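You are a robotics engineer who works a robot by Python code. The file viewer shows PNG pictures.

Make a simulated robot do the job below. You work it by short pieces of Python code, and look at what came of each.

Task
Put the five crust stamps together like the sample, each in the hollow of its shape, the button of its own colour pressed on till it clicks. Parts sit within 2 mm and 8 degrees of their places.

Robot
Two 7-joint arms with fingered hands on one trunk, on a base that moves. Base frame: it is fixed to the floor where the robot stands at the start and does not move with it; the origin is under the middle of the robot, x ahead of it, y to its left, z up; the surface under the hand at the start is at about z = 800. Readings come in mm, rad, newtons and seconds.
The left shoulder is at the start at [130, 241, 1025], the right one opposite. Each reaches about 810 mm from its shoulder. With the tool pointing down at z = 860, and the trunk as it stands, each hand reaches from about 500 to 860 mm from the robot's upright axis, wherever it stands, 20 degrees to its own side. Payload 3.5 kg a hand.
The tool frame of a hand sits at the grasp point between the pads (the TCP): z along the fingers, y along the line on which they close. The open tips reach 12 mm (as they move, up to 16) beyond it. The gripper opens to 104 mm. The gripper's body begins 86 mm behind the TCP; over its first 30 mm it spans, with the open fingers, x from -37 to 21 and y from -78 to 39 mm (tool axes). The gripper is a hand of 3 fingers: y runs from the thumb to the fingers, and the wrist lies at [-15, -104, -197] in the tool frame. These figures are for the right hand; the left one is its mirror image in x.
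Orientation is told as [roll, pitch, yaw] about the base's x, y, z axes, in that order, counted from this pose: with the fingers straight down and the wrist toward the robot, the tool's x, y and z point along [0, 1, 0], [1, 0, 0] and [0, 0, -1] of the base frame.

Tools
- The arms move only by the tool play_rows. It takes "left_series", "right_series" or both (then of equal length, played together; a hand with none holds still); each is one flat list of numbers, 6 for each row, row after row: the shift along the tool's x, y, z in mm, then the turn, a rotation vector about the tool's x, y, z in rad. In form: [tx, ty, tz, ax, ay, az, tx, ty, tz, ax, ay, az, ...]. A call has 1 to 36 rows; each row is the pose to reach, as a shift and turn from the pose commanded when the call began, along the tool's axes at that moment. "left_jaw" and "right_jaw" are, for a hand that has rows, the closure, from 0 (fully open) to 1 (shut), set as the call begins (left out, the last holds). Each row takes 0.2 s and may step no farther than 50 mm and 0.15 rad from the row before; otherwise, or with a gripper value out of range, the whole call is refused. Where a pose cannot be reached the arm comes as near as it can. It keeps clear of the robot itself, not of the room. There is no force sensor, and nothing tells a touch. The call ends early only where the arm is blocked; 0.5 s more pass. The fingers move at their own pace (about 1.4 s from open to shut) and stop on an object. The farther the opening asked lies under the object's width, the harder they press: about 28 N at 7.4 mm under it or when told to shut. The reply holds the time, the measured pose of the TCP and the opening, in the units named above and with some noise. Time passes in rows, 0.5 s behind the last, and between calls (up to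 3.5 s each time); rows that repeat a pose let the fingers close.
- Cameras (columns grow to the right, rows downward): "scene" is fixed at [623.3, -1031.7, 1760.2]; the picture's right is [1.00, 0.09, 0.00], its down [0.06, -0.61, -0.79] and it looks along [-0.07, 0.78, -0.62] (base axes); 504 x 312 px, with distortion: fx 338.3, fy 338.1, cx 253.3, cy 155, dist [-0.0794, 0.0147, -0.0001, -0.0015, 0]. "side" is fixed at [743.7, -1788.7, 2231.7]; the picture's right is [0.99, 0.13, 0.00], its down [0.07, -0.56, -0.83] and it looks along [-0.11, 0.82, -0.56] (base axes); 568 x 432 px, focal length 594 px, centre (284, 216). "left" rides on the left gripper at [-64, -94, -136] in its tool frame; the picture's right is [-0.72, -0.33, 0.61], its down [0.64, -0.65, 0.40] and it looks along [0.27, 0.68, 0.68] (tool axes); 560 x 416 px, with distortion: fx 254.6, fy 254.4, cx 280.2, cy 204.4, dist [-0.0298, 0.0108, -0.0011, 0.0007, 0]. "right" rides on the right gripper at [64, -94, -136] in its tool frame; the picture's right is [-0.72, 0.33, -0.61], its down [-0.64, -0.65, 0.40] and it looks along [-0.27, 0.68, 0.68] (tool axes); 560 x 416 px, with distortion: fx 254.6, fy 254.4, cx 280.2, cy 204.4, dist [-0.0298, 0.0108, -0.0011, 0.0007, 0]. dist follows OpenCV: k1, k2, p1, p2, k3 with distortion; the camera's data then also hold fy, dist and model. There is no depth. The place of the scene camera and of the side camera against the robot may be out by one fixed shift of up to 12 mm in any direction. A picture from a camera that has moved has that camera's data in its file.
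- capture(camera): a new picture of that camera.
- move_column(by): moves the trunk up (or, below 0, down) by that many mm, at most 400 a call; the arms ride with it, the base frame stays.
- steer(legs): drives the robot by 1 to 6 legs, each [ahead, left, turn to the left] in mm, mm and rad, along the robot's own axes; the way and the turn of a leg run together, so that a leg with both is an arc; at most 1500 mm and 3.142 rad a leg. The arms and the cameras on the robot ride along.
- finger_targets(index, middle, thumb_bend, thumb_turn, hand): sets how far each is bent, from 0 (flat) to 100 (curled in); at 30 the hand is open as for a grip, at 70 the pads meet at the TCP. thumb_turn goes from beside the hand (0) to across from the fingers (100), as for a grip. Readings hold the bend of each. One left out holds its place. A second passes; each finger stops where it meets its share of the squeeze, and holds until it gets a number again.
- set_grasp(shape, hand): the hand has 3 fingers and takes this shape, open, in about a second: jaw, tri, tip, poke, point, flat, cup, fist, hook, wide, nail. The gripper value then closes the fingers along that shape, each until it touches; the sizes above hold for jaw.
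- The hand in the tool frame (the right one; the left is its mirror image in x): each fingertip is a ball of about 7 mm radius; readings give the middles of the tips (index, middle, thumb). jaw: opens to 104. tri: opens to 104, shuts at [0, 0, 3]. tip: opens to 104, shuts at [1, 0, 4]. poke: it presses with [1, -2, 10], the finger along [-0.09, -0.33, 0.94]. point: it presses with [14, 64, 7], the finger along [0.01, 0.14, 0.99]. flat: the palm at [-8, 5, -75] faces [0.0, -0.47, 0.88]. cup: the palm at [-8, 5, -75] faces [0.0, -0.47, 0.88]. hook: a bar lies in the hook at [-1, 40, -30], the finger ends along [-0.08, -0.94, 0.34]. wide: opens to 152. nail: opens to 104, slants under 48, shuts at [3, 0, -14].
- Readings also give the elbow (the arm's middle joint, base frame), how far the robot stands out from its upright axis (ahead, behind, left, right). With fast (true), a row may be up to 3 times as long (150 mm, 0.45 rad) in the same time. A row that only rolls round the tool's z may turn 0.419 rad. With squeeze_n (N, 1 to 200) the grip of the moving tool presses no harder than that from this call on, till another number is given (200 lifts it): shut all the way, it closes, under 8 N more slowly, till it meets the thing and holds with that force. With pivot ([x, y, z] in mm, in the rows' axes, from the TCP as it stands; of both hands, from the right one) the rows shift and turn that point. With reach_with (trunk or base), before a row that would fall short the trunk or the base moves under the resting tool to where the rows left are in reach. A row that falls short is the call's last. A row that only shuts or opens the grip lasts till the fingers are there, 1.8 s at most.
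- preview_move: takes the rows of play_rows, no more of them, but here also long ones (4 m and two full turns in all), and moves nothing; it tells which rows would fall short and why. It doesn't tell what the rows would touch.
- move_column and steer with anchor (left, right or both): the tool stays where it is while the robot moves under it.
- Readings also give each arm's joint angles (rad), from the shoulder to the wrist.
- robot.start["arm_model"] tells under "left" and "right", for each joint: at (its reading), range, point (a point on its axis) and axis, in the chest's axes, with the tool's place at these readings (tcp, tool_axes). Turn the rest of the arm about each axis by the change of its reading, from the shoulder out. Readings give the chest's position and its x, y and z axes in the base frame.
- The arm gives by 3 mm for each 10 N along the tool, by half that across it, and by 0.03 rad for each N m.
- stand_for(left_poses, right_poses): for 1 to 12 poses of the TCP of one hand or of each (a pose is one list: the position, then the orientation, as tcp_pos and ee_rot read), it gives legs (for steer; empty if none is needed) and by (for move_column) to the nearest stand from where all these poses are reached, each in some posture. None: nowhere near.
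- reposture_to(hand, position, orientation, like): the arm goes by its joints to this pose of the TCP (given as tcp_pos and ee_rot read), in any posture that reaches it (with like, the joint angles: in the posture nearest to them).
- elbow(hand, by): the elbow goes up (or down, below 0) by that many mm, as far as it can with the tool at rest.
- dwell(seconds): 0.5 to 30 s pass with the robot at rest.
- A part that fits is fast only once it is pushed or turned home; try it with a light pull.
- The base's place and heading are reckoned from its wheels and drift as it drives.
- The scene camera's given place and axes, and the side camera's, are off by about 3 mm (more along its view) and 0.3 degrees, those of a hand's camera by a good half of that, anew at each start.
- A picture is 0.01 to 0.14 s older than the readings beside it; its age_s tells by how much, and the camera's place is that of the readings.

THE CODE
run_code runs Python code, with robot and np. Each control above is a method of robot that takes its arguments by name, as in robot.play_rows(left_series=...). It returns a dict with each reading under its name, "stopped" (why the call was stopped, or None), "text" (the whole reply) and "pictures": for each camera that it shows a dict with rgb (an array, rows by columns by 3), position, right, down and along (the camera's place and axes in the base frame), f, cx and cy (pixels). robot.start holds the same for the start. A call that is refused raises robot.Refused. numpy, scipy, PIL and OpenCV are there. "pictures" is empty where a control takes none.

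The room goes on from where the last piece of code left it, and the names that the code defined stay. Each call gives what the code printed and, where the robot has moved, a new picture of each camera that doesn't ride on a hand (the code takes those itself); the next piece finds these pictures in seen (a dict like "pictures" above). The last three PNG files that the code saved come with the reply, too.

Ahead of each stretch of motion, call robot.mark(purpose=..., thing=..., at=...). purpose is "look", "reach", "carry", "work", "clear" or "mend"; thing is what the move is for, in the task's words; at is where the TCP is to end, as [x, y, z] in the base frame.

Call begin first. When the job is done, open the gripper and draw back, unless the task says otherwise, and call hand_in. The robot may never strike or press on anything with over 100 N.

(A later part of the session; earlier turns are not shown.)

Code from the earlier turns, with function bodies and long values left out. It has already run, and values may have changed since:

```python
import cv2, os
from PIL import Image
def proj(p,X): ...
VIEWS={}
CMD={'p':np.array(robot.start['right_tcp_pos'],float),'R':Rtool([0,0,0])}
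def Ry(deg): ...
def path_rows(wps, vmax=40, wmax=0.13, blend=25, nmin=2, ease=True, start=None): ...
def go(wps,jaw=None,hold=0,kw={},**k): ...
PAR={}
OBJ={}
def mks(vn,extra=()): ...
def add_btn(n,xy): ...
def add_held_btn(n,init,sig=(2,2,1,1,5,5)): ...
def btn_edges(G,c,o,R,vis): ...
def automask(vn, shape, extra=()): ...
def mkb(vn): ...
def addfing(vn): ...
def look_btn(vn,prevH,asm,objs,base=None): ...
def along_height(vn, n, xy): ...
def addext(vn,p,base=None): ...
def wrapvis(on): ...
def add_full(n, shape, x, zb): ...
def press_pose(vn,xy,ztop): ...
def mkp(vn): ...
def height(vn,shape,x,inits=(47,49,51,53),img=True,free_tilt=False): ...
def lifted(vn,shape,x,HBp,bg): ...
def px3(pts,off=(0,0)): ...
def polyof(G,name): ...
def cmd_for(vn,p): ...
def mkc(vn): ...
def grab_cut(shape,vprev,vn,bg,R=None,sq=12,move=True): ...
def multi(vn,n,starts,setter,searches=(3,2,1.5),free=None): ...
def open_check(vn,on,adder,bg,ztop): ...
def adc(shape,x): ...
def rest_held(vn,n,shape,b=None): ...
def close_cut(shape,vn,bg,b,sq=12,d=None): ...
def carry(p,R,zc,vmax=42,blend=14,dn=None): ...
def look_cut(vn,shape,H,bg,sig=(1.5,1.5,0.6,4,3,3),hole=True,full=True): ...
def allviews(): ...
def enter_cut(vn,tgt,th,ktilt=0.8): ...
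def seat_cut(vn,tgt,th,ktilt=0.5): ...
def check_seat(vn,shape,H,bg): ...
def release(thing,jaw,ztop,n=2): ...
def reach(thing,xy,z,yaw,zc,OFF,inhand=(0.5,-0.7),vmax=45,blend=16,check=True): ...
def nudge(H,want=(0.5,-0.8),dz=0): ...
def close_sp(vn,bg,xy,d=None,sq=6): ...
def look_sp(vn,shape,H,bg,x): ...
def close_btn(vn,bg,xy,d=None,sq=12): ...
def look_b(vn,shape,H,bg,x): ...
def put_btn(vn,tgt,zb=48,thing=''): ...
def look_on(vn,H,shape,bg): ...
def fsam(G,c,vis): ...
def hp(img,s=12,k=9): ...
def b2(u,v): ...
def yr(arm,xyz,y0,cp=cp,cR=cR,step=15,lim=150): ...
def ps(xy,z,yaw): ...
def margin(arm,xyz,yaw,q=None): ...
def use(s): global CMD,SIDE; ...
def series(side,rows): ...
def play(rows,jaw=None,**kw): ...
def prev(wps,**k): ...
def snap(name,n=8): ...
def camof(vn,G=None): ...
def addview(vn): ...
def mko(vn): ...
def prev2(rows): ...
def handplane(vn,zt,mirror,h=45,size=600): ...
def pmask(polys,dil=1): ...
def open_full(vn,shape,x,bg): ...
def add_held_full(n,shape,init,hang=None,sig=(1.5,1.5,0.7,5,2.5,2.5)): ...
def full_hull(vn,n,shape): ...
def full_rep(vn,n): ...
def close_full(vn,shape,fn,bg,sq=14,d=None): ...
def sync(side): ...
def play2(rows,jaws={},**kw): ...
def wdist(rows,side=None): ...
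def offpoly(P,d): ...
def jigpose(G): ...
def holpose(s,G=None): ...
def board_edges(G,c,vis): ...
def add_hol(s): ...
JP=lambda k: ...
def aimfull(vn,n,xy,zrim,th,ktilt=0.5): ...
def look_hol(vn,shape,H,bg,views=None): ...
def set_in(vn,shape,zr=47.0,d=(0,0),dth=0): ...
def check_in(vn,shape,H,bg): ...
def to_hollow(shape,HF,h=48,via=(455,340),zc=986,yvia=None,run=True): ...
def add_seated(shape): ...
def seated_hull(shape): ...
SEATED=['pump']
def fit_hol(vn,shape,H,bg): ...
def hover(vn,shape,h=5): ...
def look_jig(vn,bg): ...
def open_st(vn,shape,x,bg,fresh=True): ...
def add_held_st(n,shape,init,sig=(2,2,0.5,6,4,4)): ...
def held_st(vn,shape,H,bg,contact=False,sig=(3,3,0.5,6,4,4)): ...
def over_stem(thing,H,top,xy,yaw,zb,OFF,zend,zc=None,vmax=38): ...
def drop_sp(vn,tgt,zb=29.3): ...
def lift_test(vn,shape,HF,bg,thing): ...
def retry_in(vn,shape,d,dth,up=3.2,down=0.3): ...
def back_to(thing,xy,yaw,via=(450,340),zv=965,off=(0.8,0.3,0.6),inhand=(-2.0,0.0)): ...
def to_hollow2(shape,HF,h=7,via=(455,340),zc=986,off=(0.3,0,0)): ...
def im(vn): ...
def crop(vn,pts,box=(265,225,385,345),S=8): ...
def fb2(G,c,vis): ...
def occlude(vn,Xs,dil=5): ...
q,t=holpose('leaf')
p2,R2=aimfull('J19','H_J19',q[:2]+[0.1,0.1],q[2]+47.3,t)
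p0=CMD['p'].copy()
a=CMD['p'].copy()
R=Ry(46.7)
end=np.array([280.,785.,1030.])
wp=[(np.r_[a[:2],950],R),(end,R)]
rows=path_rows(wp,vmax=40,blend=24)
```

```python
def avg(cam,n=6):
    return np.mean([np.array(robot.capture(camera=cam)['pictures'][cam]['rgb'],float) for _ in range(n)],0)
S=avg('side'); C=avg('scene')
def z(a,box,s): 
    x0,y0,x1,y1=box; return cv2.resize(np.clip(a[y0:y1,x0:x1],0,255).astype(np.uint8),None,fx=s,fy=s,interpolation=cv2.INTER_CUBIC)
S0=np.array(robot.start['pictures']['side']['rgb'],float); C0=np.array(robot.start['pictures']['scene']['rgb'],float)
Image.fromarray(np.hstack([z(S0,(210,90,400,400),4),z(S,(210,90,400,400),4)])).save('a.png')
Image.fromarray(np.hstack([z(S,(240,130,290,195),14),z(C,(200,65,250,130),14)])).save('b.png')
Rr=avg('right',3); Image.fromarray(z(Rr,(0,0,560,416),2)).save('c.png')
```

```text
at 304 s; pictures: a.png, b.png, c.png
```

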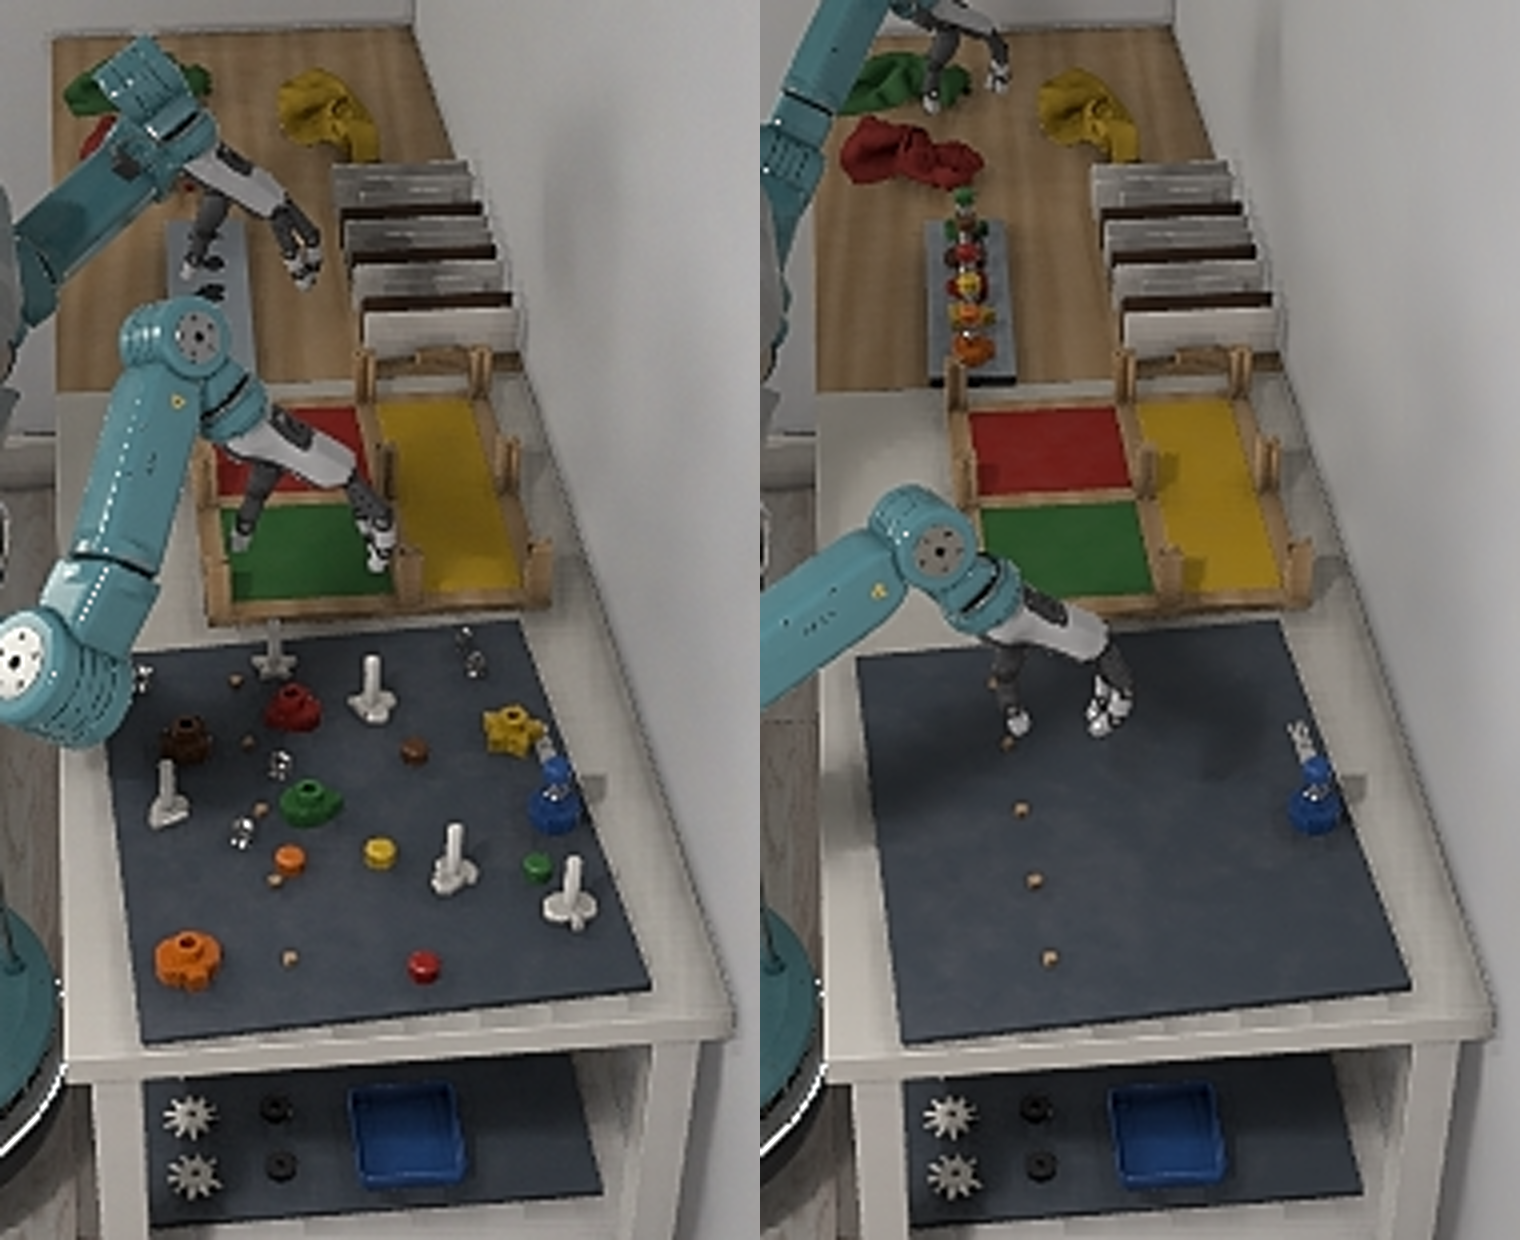

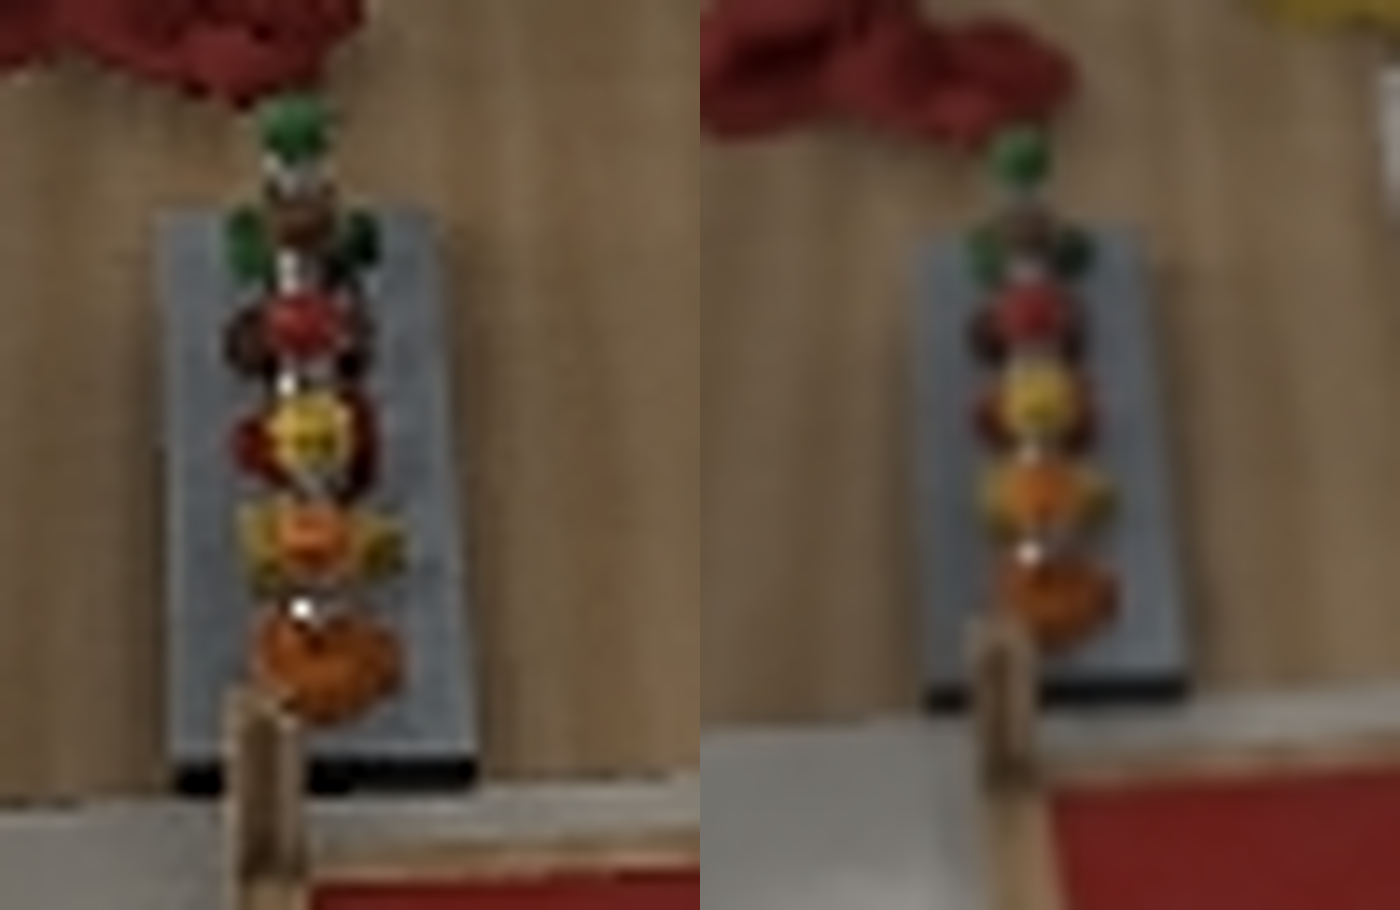

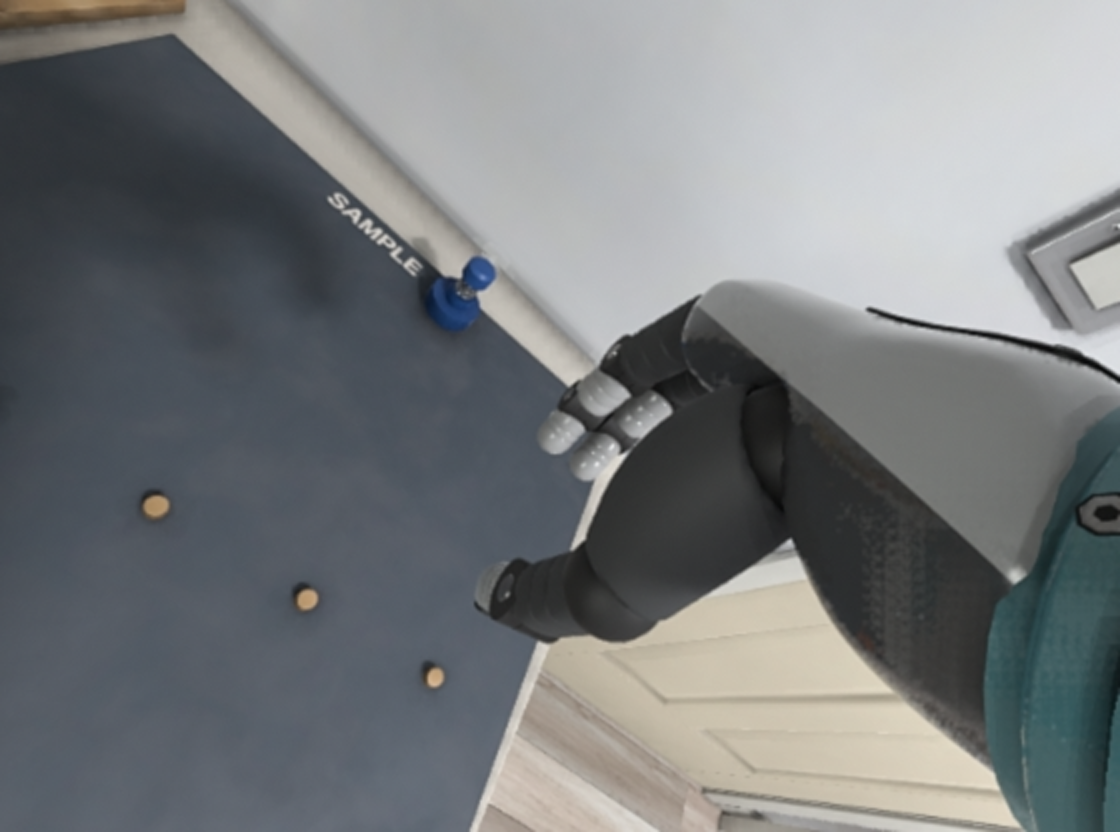

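Request:
hand_in()

```text
Handed in.
```

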